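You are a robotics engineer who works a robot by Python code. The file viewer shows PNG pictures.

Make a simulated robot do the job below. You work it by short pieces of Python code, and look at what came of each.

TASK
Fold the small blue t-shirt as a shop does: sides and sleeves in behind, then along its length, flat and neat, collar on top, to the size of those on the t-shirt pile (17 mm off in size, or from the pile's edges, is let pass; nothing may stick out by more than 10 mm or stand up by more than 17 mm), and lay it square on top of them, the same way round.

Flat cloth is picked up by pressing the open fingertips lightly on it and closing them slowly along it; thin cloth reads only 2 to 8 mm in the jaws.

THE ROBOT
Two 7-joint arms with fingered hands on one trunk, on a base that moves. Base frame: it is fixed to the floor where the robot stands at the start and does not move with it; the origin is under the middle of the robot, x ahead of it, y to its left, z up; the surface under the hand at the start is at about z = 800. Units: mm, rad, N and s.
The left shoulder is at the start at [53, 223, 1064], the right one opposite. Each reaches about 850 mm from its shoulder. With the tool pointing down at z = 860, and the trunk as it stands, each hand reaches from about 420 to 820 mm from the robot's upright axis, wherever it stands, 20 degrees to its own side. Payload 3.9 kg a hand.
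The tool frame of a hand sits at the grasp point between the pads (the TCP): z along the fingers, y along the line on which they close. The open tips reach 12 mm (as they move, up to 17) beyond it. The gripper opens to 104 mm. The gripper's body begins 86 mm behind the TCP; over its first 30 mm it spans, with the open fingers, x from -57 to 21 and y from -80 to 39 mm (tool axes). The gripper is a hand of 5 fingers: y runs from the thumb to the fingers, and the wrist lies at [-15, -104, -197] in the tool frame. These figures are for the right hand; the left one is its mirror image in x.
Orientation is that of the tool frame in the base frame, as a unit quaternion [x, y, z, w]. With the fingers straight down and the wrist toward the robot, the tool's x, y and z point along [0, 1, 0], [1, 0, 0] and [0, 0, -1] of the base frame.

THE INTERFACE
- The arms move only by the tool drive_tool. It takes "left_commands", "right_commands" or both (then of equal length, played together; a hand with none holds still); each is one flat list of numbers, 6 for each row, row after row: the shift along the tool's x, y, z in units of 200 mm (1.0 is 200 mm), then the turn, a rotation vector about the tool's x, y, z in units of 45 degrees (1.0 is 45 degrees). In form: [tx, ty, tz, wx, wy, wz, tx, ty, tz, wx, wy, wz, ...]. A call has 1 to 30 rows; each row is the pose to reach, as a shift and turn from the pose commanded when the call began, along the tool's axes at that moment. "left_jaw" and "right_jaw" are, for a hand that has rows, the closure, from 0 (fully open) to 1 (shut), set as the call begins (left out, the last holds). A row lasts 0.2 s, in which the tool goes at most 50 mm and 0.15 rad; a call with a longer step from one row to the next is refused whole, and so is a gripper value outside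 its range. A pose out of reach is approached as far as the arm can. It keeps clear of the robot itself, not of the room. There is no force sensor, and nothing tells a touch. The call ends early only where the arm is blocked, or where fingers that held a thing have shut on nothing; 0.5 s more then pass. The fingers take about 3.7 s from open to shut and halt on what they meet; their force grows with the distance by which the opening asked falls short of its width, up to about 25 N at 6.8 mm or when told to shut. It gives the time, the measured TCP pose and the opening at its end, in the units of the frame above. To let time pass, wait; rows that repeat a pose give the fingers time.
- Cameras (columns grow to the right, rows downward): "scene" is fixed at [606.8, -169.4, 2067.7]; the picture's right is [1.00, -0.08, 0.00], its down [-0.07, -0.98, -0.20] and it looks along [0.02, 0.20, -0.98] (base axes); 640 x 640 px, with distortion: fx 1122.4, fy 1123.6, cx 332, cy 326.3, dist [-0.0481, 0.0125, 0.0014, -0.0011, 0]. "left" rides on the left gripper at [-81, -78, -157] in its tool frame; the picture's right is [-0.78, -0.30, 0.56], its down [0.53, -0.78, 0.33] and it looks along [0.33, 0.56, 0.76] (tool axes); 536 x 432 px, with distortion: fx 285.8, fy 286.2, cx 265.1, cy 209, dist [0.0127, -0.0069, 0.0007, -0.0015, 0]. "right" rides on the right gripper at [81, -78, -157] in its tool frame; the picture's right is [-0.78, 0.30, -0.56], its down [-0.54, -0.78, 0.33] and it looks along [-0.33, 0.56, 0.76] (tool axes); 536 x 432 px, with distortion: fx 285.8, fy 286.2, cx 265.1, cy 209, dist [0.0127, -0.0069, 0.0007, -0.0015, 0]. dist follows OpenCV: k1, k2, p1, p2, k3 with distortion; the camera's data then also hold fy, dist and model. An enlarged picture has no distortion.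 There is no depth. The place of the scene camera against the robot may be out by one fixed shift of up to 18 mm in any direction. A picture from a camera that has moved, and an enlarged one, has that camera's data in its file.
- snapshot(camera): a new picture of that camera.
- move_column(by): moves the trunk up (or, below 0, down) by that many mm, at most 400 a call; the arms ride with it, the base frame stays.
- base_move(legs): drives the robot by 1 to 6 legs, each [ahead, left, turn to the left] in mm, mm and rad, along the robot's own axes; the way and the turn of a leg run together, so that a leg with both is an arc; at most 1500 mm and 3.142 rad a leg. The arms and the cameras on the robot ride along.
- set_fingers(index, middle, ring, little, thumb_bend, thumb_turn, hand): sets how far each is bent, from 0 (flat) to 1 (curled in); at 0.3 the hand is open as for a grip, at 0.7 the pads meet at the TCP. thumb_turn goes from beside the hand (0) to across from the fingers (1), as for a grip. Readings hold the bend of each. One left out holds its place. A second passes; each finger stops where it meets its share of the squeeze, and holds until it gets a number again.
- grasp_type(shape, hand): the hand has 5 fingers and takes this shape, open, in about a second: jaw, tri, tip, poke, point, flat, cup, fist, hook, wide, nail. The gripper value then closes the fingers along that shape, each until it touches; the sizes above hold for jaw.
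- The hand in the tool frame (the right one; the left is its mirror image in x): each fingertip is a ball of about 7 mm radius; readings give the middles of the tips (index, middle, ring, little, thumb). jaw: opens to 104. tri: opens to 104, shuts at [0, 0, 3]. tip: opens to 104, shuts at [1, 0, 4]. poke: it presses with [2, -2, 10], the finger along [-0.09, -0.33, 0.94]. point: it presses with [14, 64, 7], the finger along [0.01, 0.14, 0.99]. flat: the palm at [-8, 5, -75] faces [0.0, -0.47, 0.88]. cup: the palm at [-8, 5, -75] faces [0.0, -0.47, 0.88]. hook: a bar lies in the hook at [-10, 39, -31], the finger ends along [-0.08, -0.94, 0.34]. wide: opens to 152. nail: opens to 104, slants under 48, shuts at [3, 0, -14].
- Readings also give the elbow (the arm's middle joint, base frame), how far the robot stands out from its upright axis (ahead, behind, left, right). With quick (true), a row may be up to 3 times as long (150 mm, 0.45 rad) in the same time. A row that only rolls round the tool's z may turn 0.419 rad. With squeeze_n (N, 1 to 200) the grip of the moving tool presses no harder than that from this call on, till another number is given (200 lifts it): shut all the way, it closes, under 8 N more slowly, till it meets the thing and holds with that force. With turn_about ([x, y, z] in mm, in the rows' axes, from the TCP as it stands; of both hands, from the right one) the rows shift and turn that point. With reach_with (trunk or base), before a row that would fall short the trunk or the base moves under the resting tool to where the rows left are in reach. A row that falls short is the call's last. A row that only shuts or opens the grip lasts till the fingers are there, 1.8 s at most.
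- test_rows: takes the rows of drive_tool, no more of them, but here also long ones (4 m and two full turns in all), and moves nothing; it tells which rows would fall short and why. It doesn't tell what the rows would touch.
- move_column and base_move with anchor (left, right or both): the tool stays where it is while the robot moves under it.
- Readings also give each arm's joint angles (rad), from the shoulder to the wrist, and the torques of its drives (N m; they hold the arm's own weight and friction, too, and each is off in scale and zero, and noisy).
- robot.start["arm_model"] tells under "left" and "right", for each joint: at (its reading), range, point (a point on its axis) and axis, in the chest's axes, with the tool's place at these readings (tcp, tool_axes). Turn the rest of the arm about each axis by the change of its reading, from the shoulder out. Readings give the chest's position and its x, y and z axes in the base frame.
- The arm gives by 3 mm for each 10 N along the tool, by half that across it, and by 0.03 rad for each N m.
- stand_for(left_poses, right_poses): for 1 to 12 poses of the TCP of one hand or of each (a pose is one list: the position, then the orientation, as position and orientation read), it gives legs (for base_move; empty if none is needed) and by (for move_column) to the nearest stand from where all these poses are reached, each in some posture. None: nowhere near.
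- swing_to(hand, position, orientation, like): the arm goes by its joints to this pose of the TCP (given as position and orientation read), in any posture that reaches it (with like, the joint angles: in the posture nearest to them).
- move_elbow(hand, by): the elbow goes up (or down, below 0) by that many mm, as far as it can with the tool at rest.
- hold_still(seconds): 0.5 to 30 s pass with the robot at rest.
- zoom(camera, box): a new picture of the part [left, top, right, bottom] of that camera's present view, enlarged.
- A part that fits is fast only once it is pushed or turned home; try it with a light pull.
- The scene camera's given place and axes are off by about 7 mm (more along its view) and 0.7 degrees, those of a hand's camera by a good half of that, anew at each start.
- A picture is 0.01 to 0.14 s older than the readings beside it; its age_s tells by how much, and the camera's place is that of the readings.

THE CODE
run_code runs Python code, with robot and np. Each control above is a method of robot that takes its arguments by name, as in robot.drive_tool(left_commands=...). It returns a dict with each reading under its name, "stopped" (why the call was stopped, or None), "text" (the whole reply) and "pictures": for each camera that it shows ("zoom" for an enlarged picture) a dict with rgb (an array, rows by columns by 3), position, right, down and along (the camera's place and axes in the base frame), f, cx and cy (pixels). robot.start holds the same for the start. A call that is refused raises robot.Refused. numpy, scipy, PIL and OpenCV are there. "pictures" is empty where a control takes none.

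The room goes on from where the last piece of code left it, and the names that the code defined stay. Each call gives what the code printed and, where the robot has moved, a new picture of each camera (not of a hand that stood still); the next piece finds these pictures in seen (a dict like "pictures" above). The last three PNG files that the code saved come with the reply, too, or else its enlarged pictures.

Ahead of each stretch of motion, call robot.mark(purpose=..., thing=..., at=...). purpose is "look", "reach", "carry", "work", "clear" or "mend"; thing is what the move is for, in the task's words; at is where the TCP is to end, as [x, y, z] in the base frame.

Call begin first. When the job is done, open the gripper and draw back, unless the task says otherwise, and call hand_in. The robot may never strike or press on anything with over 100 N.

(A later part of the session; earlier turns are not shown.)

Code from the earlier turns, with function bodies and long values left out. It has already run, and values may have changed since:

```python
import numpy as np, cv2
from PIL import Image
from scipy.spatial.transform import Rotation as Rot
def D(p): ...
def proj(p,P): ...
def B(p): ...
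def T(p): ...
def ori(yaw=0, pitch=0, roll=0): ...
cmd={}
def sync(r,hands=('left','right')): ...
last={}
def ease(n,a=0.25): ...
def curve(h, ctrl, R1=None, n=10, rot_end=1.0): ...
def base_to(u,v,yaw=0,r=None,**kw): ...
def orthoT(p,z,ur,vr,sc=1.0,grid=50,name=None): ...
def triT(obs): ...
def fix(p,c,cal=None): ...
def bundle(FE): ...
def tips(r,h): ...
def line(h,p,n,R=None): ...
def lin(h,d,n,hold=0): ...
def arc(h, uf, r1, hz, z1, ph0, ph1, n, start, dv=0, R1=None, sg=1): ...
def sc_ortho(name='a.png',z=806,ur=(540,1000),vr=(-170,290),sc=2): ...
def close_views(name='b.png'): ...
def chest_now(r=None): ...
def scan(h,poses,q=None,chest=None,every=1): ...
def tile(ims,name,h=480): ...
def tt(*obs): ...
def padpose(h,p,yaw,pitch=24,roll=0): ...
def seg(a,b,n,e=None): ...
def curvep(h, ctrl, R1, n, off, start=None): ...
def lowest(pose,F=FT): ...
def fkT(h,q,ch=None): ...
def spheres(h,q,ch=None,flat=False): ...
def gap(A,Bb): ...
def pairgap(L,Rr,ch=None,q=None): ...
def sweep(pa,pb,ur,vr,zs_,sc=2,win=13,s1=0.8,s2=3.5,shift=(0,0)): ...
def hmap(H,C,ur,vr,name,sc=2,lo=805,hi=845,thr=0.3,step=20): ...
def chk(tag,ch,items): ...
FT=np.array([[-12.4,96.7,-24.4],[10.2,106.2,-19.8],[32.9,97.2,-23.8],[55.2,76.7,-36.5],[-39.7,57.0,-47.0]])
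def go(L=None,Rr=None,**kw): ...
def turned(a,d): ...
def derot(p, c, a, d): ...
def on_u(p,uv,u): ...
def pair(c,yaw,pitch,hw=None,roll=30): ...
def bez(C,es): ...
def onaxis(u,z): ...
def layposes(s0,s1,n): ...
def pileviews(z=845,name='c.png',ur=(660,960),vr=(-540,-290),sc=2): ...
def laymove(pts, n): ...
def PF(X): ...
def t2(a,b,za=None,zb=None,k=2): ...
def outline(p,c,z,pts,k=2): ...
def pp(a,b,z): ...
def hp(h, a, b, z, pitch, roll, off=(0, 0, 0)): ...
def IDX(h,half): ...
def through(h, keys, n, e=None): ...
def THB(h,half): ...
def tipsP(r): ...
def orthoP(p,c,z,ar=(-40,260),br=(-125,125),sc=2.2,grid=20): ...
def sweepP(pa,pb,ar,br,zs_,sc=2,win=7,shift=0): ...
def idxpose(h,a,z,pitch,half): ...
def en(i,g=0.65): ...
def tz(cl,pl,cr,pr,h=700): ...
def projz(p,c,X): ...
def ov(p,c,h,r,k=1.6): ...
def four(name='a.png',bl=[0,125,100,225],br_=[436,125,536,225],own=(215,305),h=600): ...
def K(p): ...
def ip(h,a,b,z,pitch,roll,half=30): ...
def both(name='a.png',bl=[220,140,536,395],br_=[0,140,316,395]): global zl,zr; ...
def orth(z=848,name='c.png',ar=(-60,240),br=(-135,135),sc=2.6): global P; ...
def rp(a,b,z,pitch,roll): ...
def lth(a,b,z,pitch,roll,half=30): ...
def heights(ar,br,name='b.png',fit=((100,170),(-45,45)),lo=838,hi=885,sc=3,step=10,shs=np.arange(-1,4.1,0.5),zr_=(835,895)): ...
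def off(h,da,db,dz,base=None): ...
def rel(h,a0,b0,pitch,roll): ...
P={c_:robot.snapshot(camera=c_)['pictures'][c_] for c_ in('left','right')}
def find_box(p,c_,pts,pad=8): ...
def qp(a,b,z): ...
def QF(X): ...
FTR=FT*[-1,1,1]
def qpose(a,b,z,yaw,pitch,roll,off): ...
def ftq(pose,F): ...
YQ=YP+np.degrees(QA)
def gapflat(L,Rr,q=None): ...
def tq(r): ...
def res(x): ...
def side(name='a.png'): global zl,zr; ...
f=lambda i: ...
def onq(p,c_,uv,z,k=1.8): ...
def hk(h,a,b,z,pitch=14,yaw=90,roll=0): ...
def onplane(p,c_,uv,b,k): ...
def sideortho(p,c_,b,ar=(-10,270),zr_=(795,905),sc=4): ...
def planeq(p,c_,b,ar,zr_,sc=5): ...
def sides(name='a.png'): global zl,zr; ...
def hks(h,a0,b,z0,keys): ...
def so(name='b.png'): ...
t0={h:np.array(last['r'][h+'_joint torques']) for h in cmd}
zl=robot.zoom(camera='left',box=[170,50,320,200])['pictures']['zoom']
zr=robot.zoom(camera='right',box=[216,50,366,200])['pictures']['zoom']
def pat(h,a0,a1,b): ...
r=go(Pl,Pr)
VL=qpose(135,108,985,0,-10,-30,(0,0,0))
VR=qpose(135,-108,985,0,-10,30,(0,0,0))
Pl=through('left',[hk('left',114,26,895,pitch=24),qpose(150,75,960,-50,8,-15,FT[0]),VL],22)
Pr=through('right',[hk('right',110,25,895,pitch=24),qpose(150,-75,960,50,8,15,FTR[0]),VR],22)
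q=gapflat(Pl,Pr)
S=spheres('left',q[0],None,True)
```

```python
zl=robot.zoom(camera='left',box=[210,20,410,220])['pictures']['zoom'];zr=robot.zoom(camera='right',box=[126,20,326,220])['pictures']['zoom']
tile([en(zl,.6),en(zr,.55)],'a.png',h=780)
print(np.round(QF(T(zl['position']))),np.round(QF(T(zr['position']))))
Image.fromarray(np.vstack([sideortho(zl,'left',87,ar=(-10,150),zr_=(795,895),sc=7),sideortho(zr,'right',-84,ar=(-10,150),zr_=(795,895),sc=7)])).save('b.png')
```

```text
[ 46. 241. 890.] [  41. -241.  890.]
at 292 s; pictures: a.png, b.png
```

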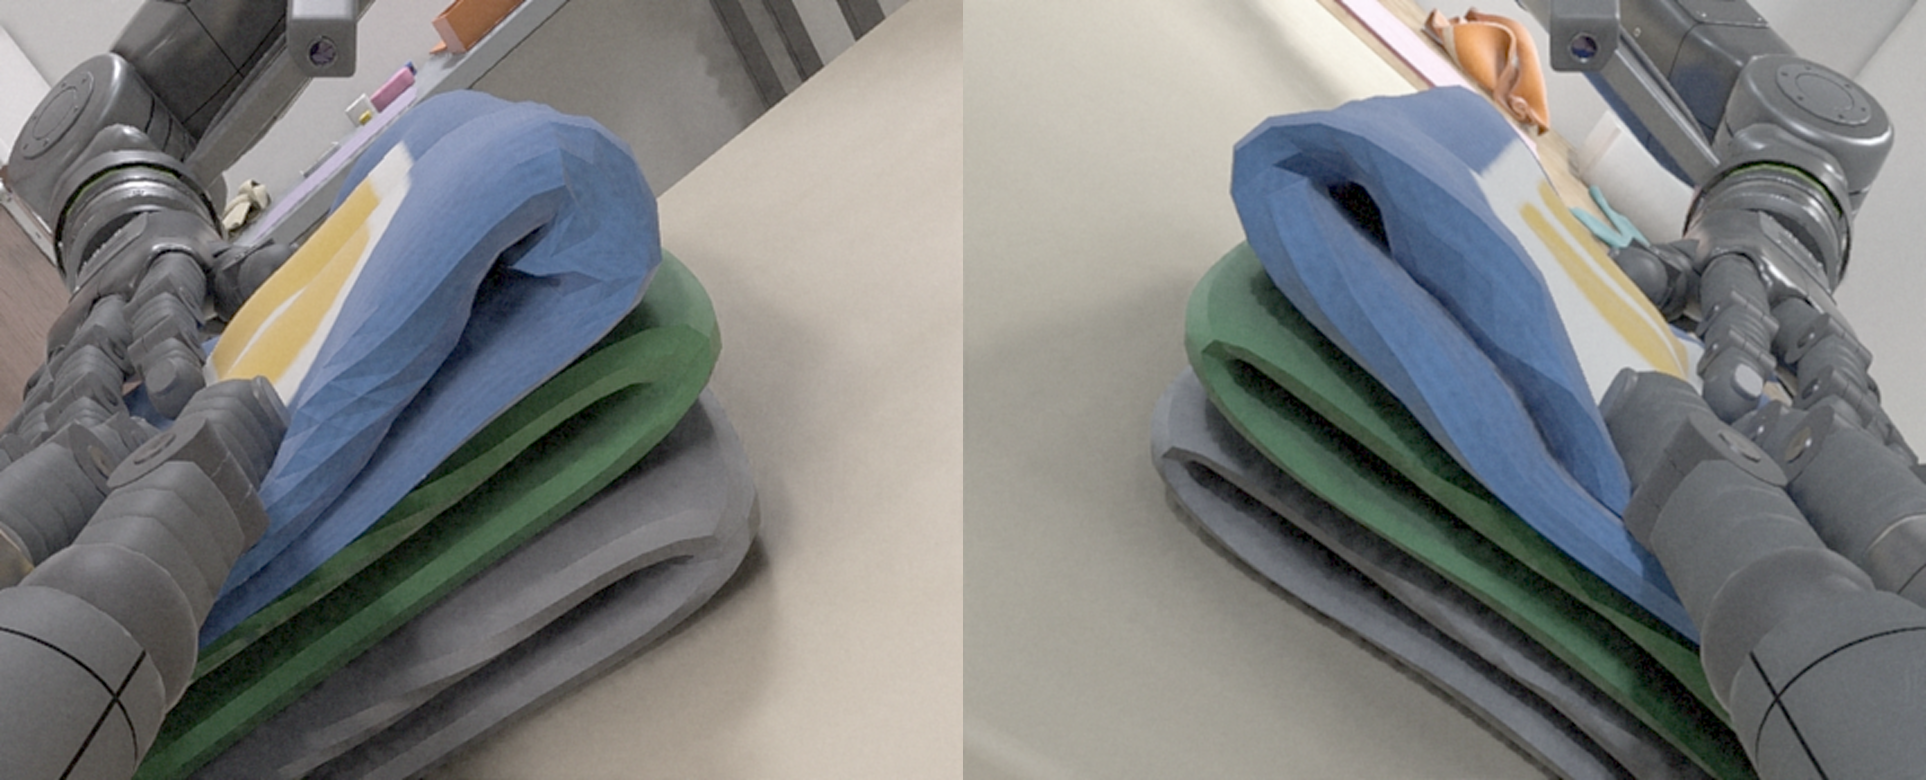

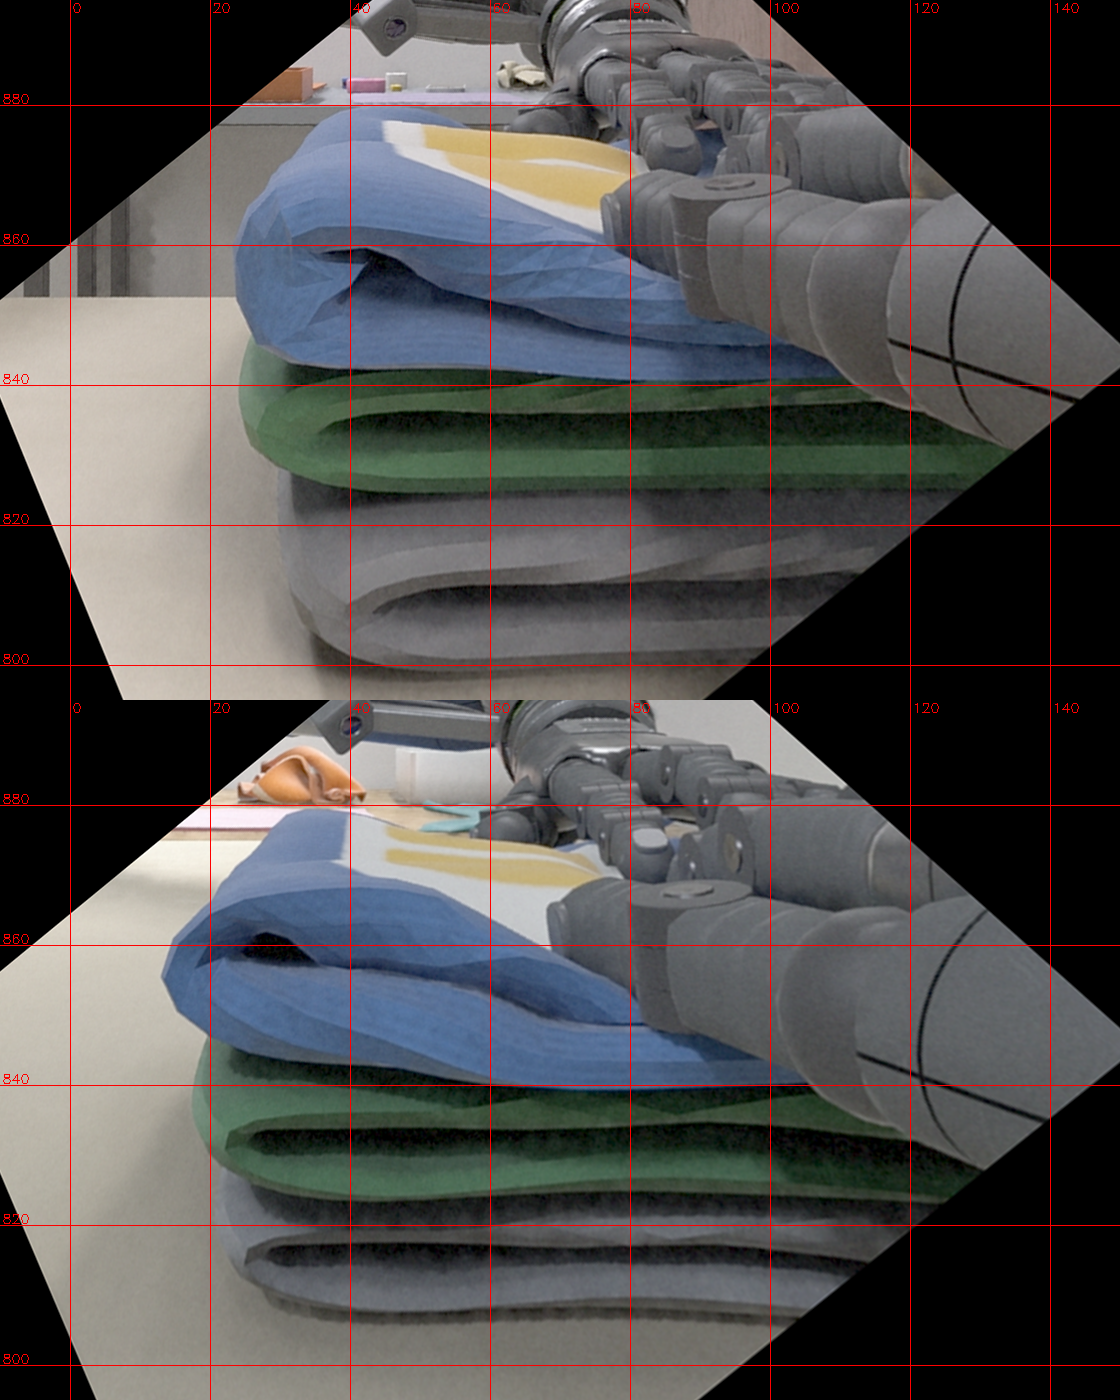

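```python
Pl=through('left',[hk('left',114,28,895,pitch=24),qpose(150,78,960,-50,8,-15,FT[0]),VL],20)
Pr=through('right',[hk('right',110,27,895,pitch=24),qpose(150,-78,960,50,8,15,FTR[0]),VR],20)
robot.mark(purpose='look',thing='small blue t-shirt',at=VL[0].tolist())
r=go(Pl,Pr)
if r['stopped']: sync(r)
def orthoQ(p,c_,z,ar=(-10,260),br=(-115,115),sc=3.2,g=.7,grid=20):
    A,Bq=np.meshgrid(np.arange(ar[0],ar[1],1/sc),np.arange(br[1],br[0],-1/sc))
    o=B(qp(0,0,z));ea=B(qp(1,0,z))-o;eb=B(qp(0,1,z))-o
    X=o+A.reshape(-1,1)*ea+Bq.reshape(-1,1)*eb
    uv=proj(fix(p,c_),X).astype(np.float32).reshape(A.shape+(2,))
    im=cv2.remap(en(p,g)['rgb'],uv[...,0],uv[...,1],cv2.INTER_CUBIC);ov_=im.copy()
    for a_ in range(int(np.ceil(ar[0]/grid))*grid,ar[1],grid):
        x=int((a_-ar[0])*sc);cv2.line(ov_,(x,0),(x,im.shape[0]),(255,0,0),1);cv2.putText(im,str(a_),(x+2,12),0,0.45,(255,0,0),1);cv2.putText(ov_,str(a_),(x+2,12),0,0.45,(255,0,0),1)
    for b_ in range(int(np.ceil(br[0]/grid))*grid,br[1],grid):
        y=int((br[1]-b_)*sc);cv2.line(ov_,(0,y),(im.shape[1],y),(255,0,0),1);cv2.putText(im,str(b_),(2,y-2),0,0.45,(255,0,0),1);cv2.putText(ov_,str(b_),(2,y-2),0,0.45,(255,0,0),1)
    return cv2.addWeighted(im,.6,ov_,.4,0)
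def topviews(z=848):
    global P
    P={c_:robot.snapshot(camera=c_)['pictures'][c_] for c_ in('left','right')}
    pts=[tuple(PF(qp(a_,b_,z_))) for a_ in(5,245) for b_ in(-100,100) for z_ in(800,875)]
    both(bl=find_box(P['left'],'left',pts),br_=find_box(P['right'],'right',pts))
    Image.fromarray(np.hstack([orthoQ(zl,'left',z),orthoQ(zr,'right',z)])).save('c.png');print([np.round(QF(T(P[c_]['position']))) for c_ in P])
topviews()
```

```text
t 296.5 stopped None
  left T [ 782.1 -304.3  985.3] off cmd [-0.1  0.4  0.3] rot off [-0.1 -0.2  0.1] w 96.0 q [2.192, 0.538, -1.876, 1.794, 1.564, -0.867, 1.58]
  right T [ 779.7 -520.9  985.3] off cmd [ 0.2 -0.2  0.3] rot off [-0.3 -0.1 -0.2] w 0.0 q [1.812, 1.091, -1.391, 1.759, 1.689, -1.154, 0.878]
[array([  88.,  117., 1172.]), array([  88., -117., 1172.])]
at 297 s; pictures: scene, right, left, a.png, c.png
```

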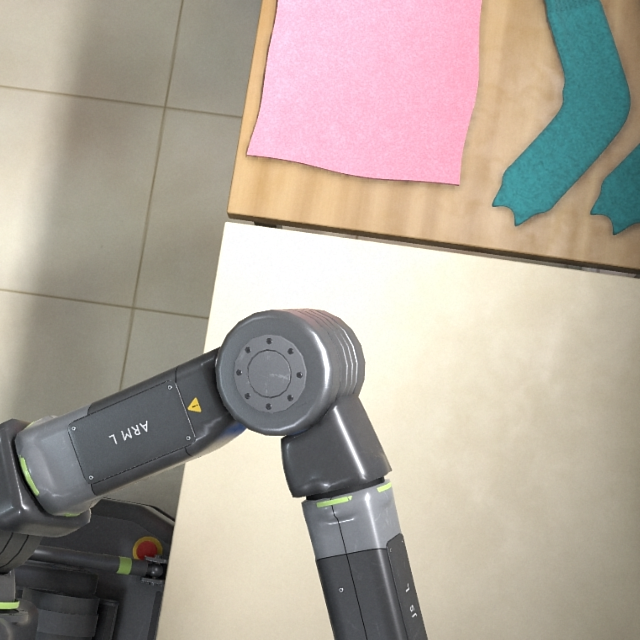

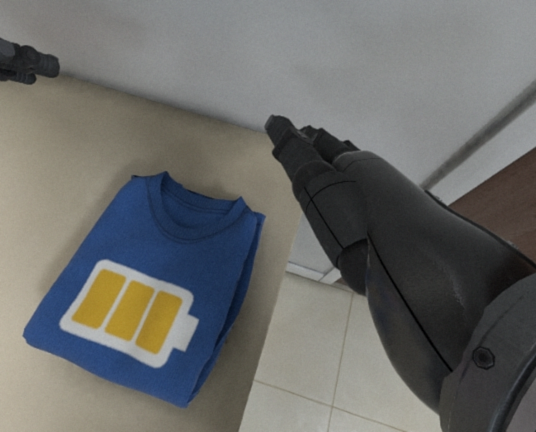

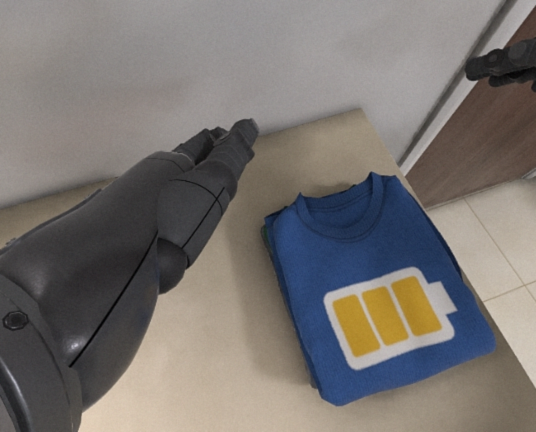

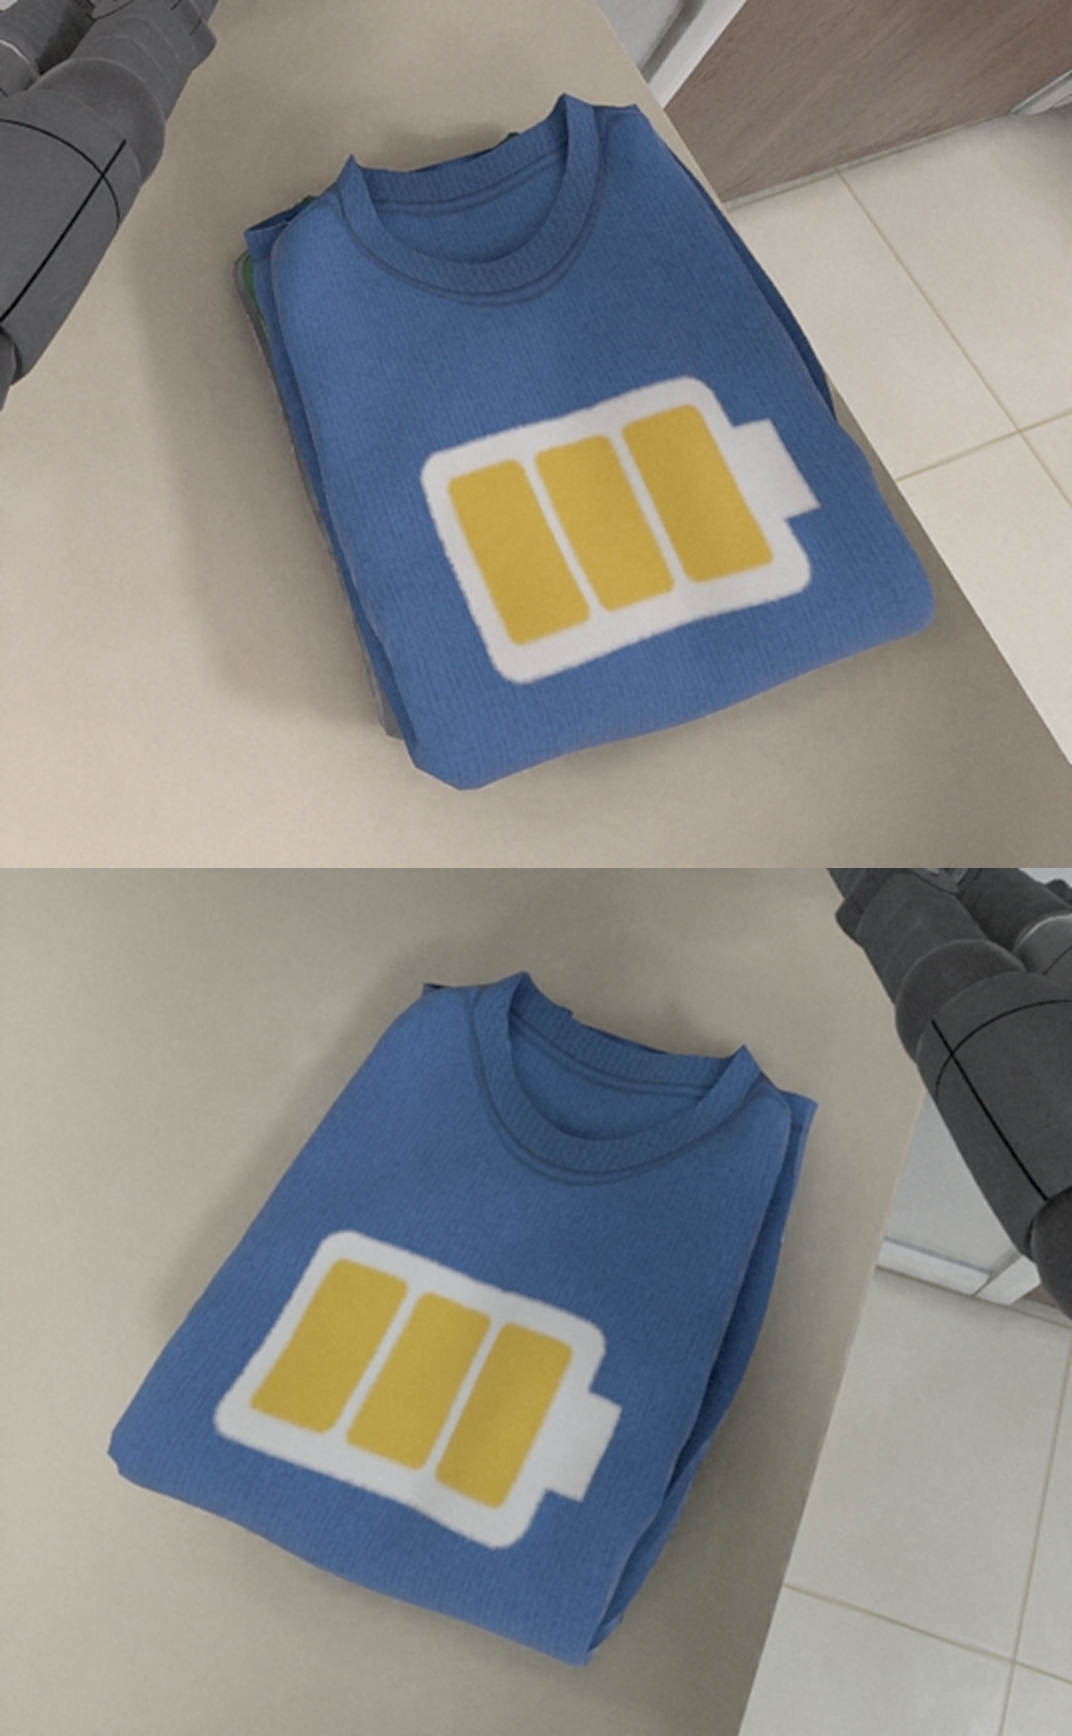

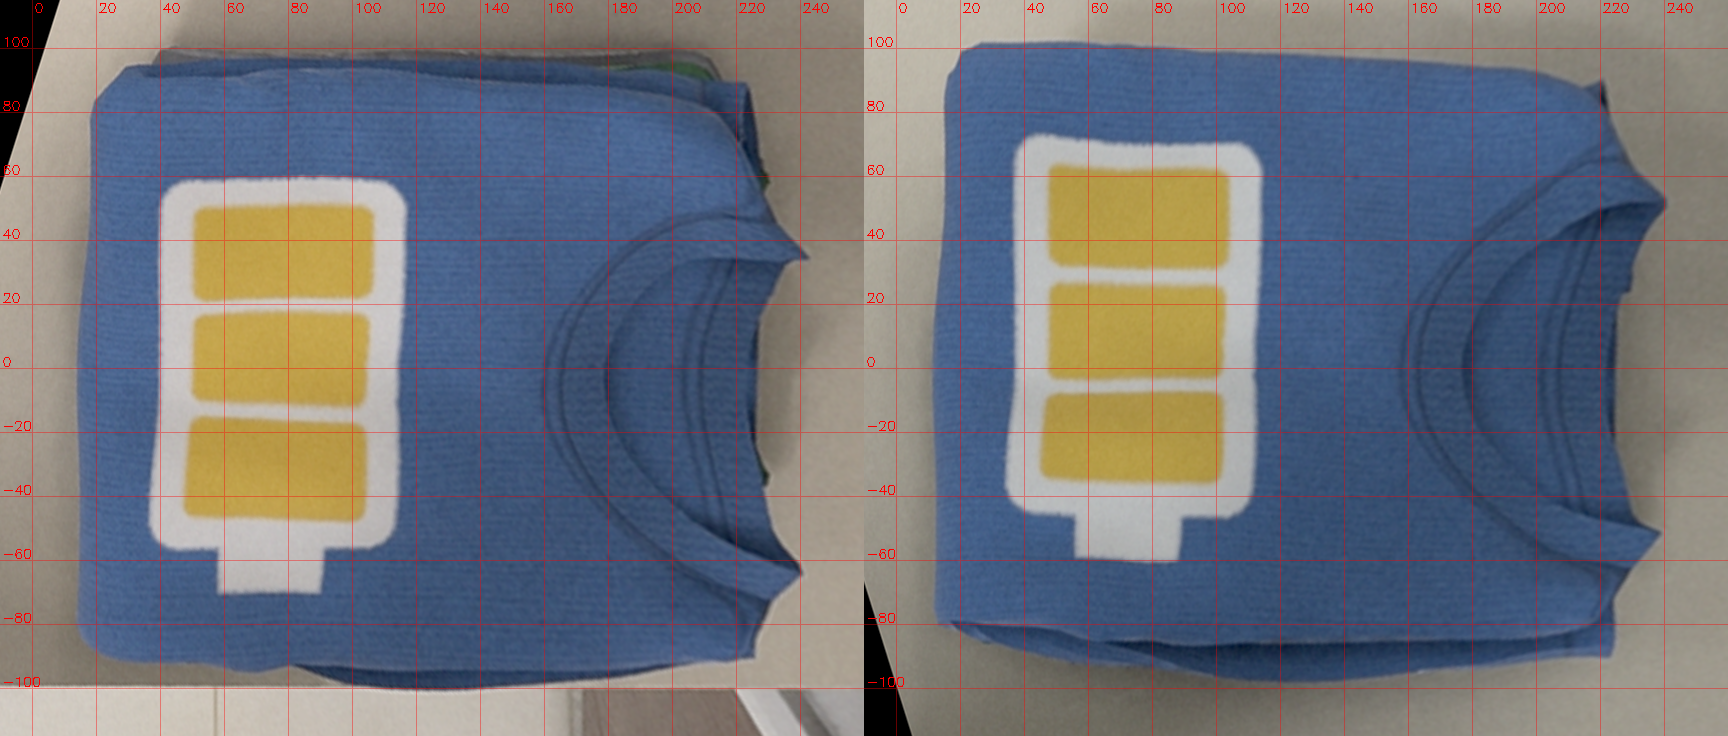

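```python
def two(h,th,ix,half=40,roll=30):
    R=ori(YQ,0,roll if h=='right' else -roll);it=np.array(IDX(h,half),float);tt_=np.array([0,-half,2.5])
    A_,B_=B(qp(*th)),B(qp(*ix));u=R@(it-tt_);v=B_-A_
    ax=np.cross(u,v);ang=np.arctan2(np.linalg.norm(ax),u@v);R=Rot.from_rotvec(ax/np.linalg.norm(ax)*ang).as_matrix()@R
    return ((A_+B_)/2-R@(it+tt_)/2,R)
def jt(h,half=40):
    s_=1 if h=='right' else -1;return np.array([[6*s_,half,3.7],[-11*s_,half,4],[-28*s_,half+1,0],[-43*s_,half,-17],[0,-half,2.5]])
L0=two('left',(90,113,846),(170,117,841));R0q=two('right',(105,-115,844),(185,-112,843))
print(ftq(L0,jt('left')),ftq(R0q,jt('right')))
Pl=through('left',[two('left',(92,116,880),(172,119,878)),L0],13);Pr=through('right',[two('right',(104,-118,880),(184,-115,880)),R0q],13)
pairgap(Pl,Pr)
robot.mark(purpose='reach',thing='small blue t-shirt',at=R0q[0].tolist())
robot.grasp_type(shape='jaw',hand='left');r=robot.grasp_type(shape='jaw',hand='right')
r=go(Pl,Pr,lj=0.365,rj=0.365)
if r['stopped']: sync(r)
print(tq(r),r['left_elbow'],r['right_elbow'])
def edges(z=845,name='c.png'):
    global P
    P={c_:robot.snapshot(camera=c_)['pictures'][c_] for c_ in('left','right')}
    Image.fromarray(np.vstack([orthoQ(P['left'],'left',z,ar=(10,250),br=(60,125),sc=6,g=.55,grid=10),orthoQ(P['right'],'right',z,ar=(10,250),br=(-125,-60),sc=6,g=.5,grid=10)])).save(name);print([np.round(QF(T(P[c_]['position']))) for c_ in P])
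edges()
```

```text
[[170, 117, 841], [167, 131, 832], [166, 148, 827], [163, 169, 835], [90, 113, 846]] [[185, -112, 843], [184, -127, 834], [184, -143, 829], [183, -165, 837], [105, -115, 844]]
gap [185 188 192 195 198 199 200 200 198 197 195 193 191] err 0.0 margins 0.54 0.65 [ 1.94  0.53 -2.01  1.94  0.88 -0.84  2.12] [ 1.53  1.17 -1.52  1.85  1.37 -0.71  0.93]
t 301.8 stopped None
  left T [ 776.7 -293.8  845. ] off cmd [-0.2 -0.3  0.3] rot off [-0.1  0.   0.1] w 67.4 q [1.958, 0.525, -2.03, 1.953, 0.873, -0.831, 2.142]
  right T [ 789.5 -530.4  844.4] off cmd [ 0.2  0.  -0.3] rot off [-0.2  0.2 -0.2] w 66.6 q [1.562, 1.171, -1.559, 1.854, 1.37, -0.686, 0.941]
{'left': [[170, 116, 842], [168, 131, 833], [166, 147, 828], [166, 166, 832], [89, 113, 846]], 'right': [[186, -112, 842], [186, -127, 835], [184, -142, 829], [184, -163, 833], [103, -114, 843]]} [609.0, -41.0, 1131.0] [265.0, -872.0, 1047.0]
[array([  66.,  117., 1027.]), array([  72., -124., 1023.])]
at 302 s; pictures: scene, right, left, c.png
```

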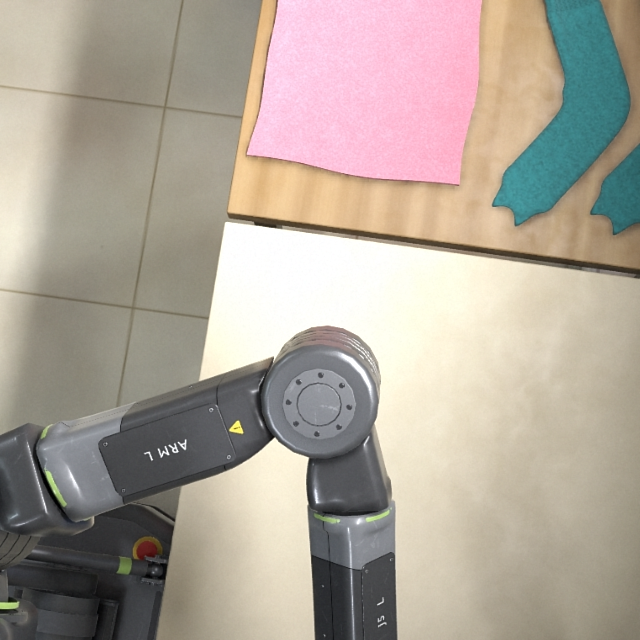

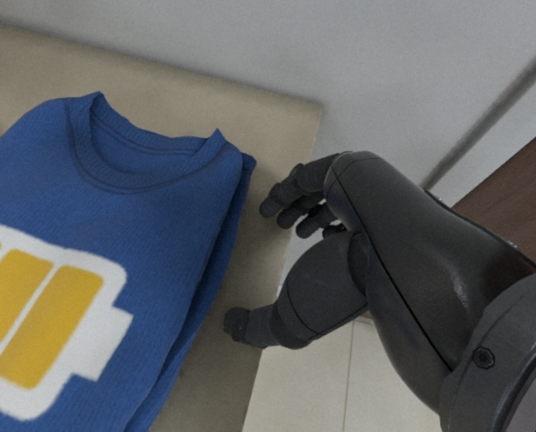

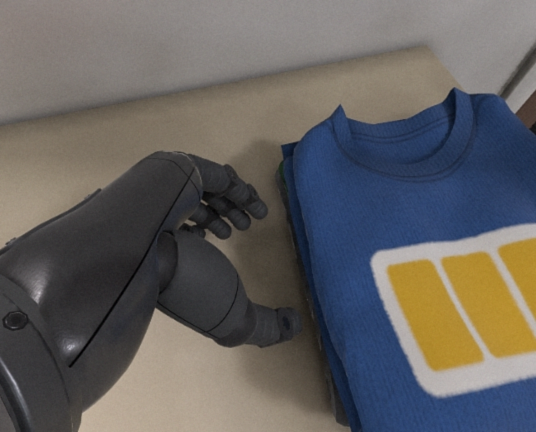

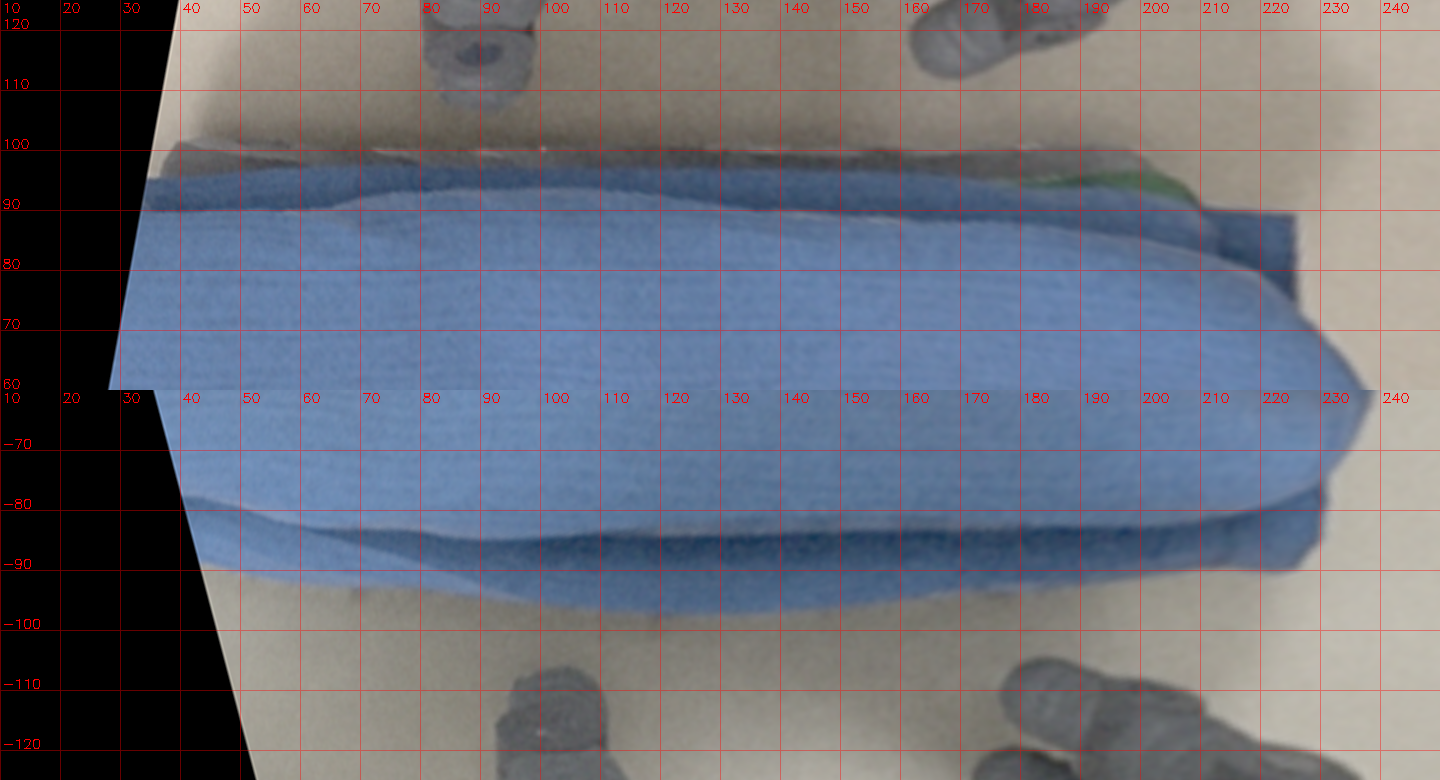

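```python
import inspect
edges()
print(tq(last['r']))
Image.fromarray(np.hstack([en(P['left'],.7)['rgb'],en(P['right'],.7)['rgb']])).save('d.png')
```

```text
[array([  66.,  117., 1027.]), array([  72., -124., 1023.])]
{'left': [[170, 116, 842], [168, 131, 833], [166, 147, 828], [166, 166, 832], [89, 113, 846]], 'right': [[186, -112, 842], [186, -127, 835], [184, -142, 829], [184, -163, 833], [103, -114, 843]]}
at 302 s; pictures: c.png, d.png
```

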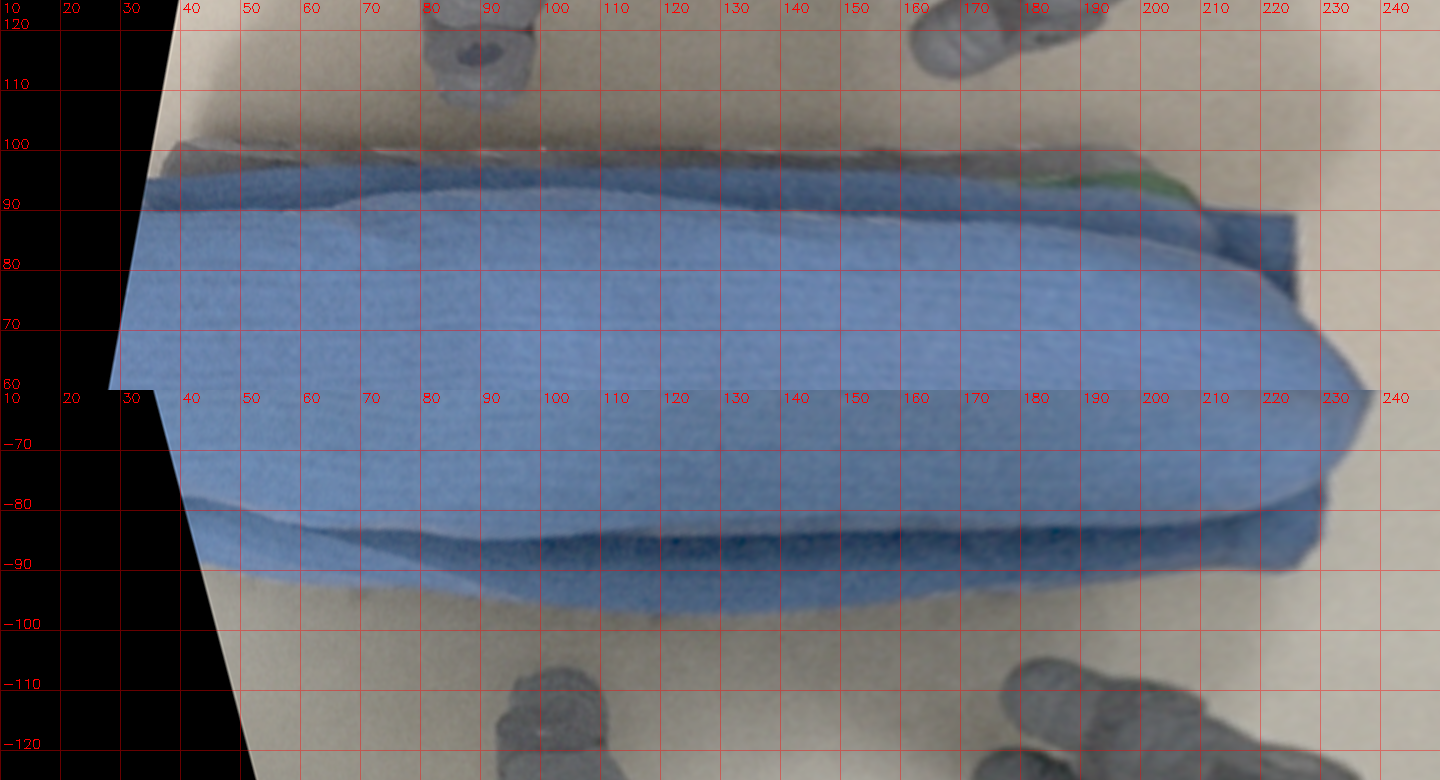

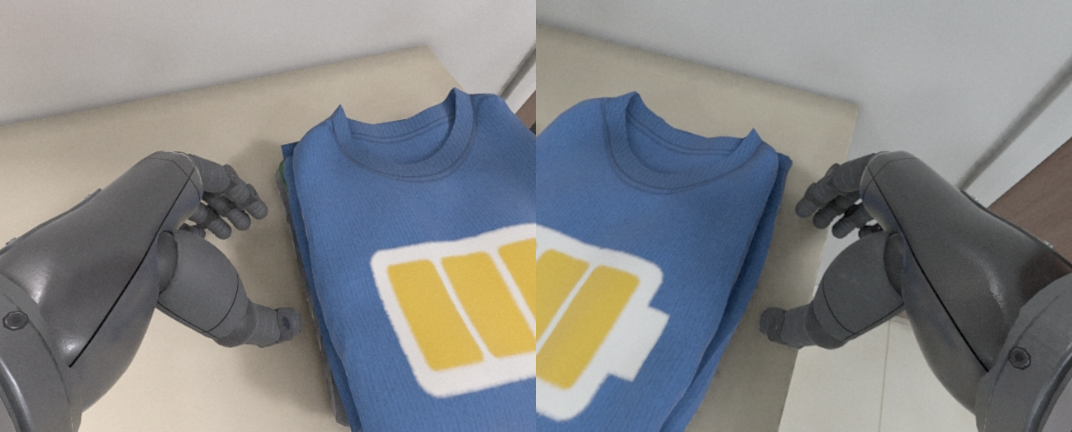

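```python
L1=two('left',(90,101,846),(170,106,841));R1=two('right',(108,-100,845),(188,-97,844))
L2=two('left',(90,93,847.5),(170,101,841));R2=two('right',(110,-86,849),(190,-83,848))
robot.mark(purpose='work',thing='small blue t-shirt: pat the sides in line with the pile',at=[float(x) for x in R2[0]])
Lp=through('left',[L1,L2],7);Rp=through('right',[R1,R2],7)
pairgap(Lp,Rp)
print(ftq(L2,jt('left')),ftq(R2,jt('right')))
r=go(Lp,Rp);print(r['stopped'],tq(r))
edges()
Image.fromarray(np.hstack([en(P['left'],.7)['rgb'],en(P['right'],.7)['rgb']])).save('d.png')
```

```text
gap [187 179 170 162 153 145 141] err 0.0 margins 0.54 0.65 [ 1.95  0.46 -2.01  1.92  0.9  -0.89  2.2 ] [ 1.58  1.1  -1.56  1.86  1.3  -0.72  1.05]
[[170, 101, 841], [166, 115, 832], [164, 132, 828], [160, 153, 835], [90, 93, 847]] [[190, -83, 848], [189, -98, 839], [189, -114, 834], [188, -136, 842], [110, -86, 849]]
t 303.7 stopped None
  left T [ 777.2 -310.3  846. ] off cmd [0.6 1.2 0.5] rot off [-0.2  0.1  0.1] w 67.4 q [1.948, 0.464, -2.0, 1.923, 0.901, -0.892, 2.189]
  right T [ 794.9 -502.3  850.5] off cmd [ 0.2 -0.8  0.8] rot off [-0.2  0.2  0.1] w 65.4 q [1.569, 1.107, -1.545, 1.868, 1.293, -0.728, 1.054]
None {'left': [[170, 102, 841], [167, 116, 833], [165, 133, 828], [164, 152, 833], [90, 95, 848]], 'right': [[191, -84, 848], [191, -99, 841], [189, -114, 835], [189, -135, 839], [109, -86, 850]]}
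[array([  70.,   97., 1029.]), array([  78.,  -96., 1029.])]
at 304 s; pictures: scene, right, left, c.png, d.png
```

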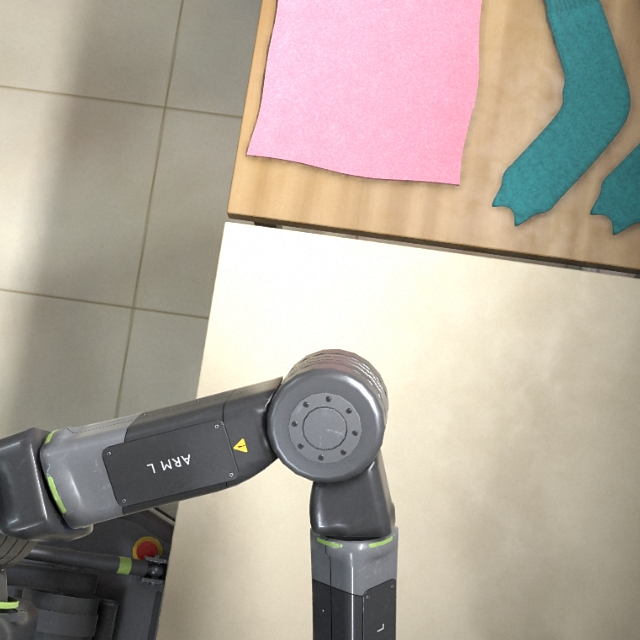

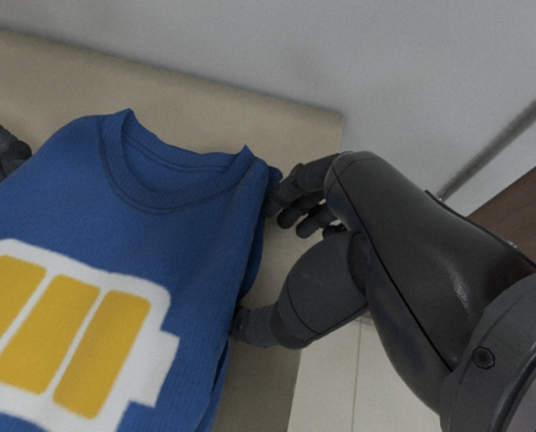

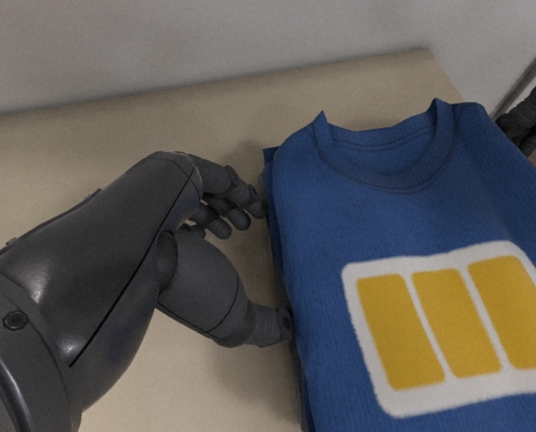

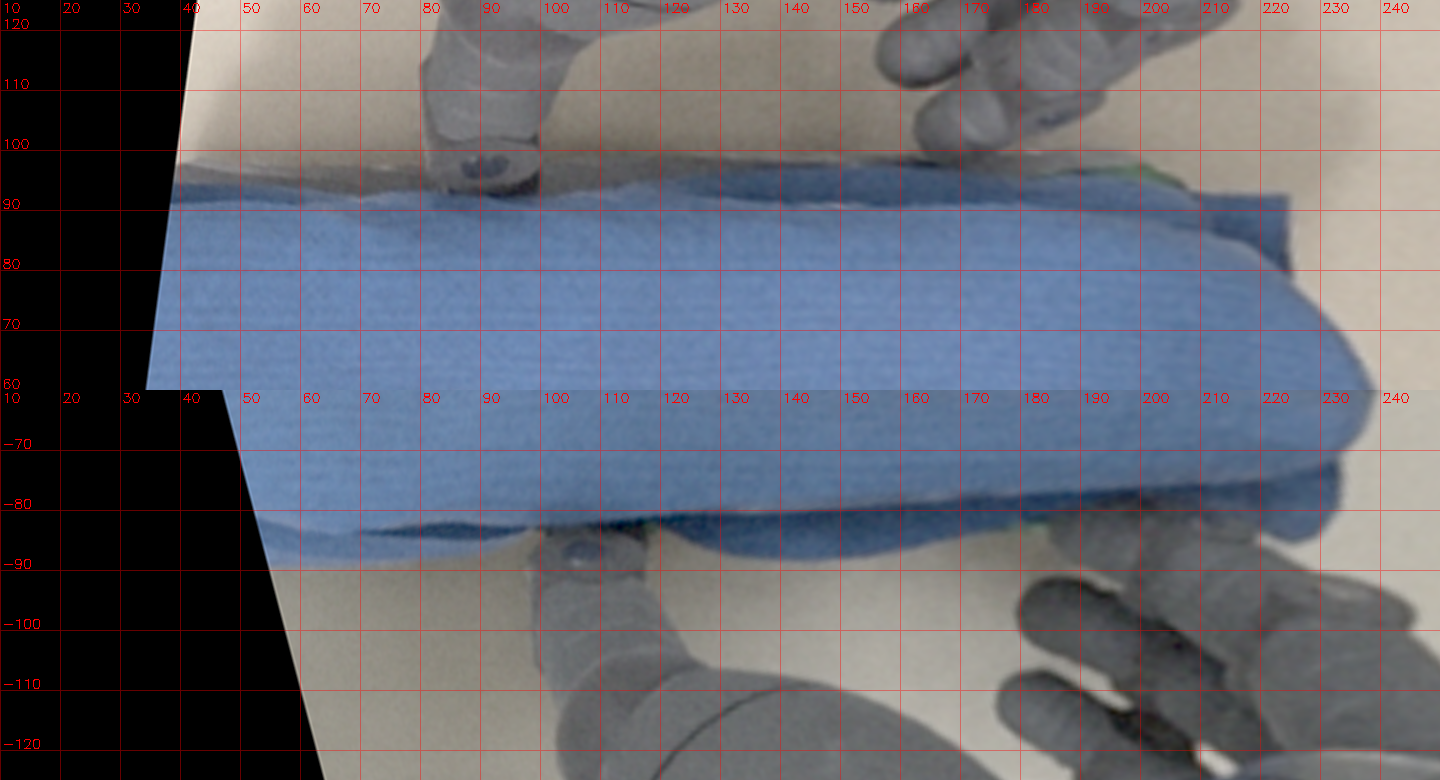

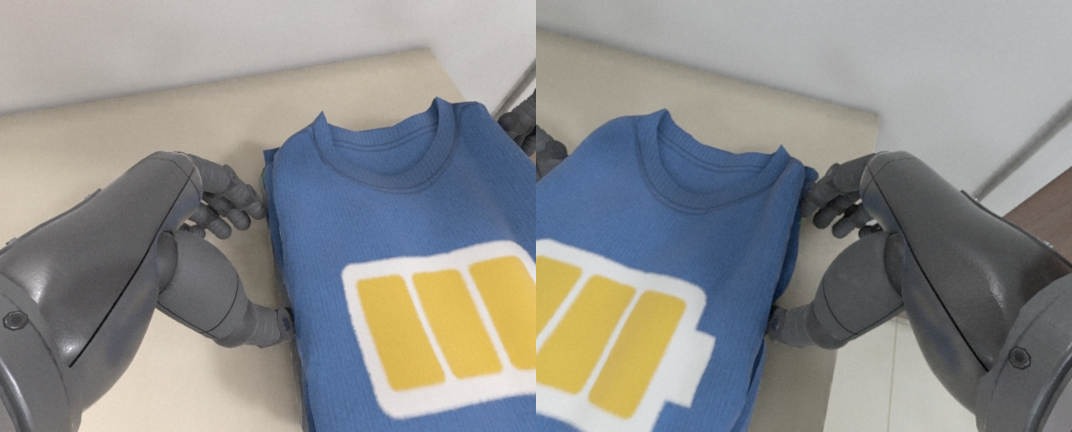

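```python
print(tq(last['r']))
L1=two('left',(87,108,847),(167,113,842));R1=two('right',(106,-103,848),(186,-100,847))
L2=two('left',(62,114,846),(142,116,845));R2=two('right',(66,-110,845),(146,-108,845))
robot.mark(purpose='reach',thing='small blue t-shirt: sides, between the first pats',at=[float(x) for x in R2[0]])
Lp=through('left',[L1,L2],7);Rp=through('right',[R1,R2],7)
pairgap(Lp,Rp)
print(ftq(L2,jt('left')),ftq(R2,jt('right')))
r=go(Lp,Rp);print(r['stopped'],tq(r))
edges()
Image.fromarray(np.hstack([en(P['left'],.7)['rgb'],en(P['right'],.7)['rgb']])).save('d.png')
```

```text
{'left': [[170, 102, 841], [167, 116, 833], [165, 133, 828], [164, 152, 833], [90, 95, 848]], 'right': [[191, -84, 848], [191, -99, 841], [189, -114, 835], [189, -135, 839], [109, -86, 850]]}
gap [151 169 176 181 185 187 188] err 0.0 margins 0.45 0.50 [ 1.94  0.56 -2.01  2.07  0.75 -0.9   2.22] [ 1.54  1.26 -1.55  2.01  1.26 -0.69  1.07]
[[142, 116, 845], [140, 130, 836], [140, 147, 831], [137, 169, 839], [62, 114, 846]] [[146, -108, 845], [145, -123, 836], [145, -139, 831], [143, -161, 838], [66, -110, 845]]
t 307.1 stopped None
  left T [ 748.8 -293.1  846.8] off cmd [-0.2  0.1  0.1] rot off [-0.   0.2 -0.2] w 66.7 q [1.946, 0.557, -2.018, 2.075, 0.752, -0.904, 2.22]
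  right T [ 750.5 -525.5  846.1] off cmd [ 0.2 -0.1 -0.1] rot off [-0.2 -0.1 -0.1] w 65.3 q [1.525, 1.265, -1.534, 2.021, 1.244, -0.696, 1.075]
None {'left': [[142, 116, 845], [140, 130, 837], [140, 147, 831], [135, 165, 834], [61, 114, 846]], 'right': [[147, -108, 844], [147, -124, 837], [145, -138, 832], [145, -159, 835], [65, -109, 845]]}
[array([  30.,  119., 1026.]), array([  31., -118., 1024.])]
at 307 s; pictures: scene, right, left, c.png, d.png
```

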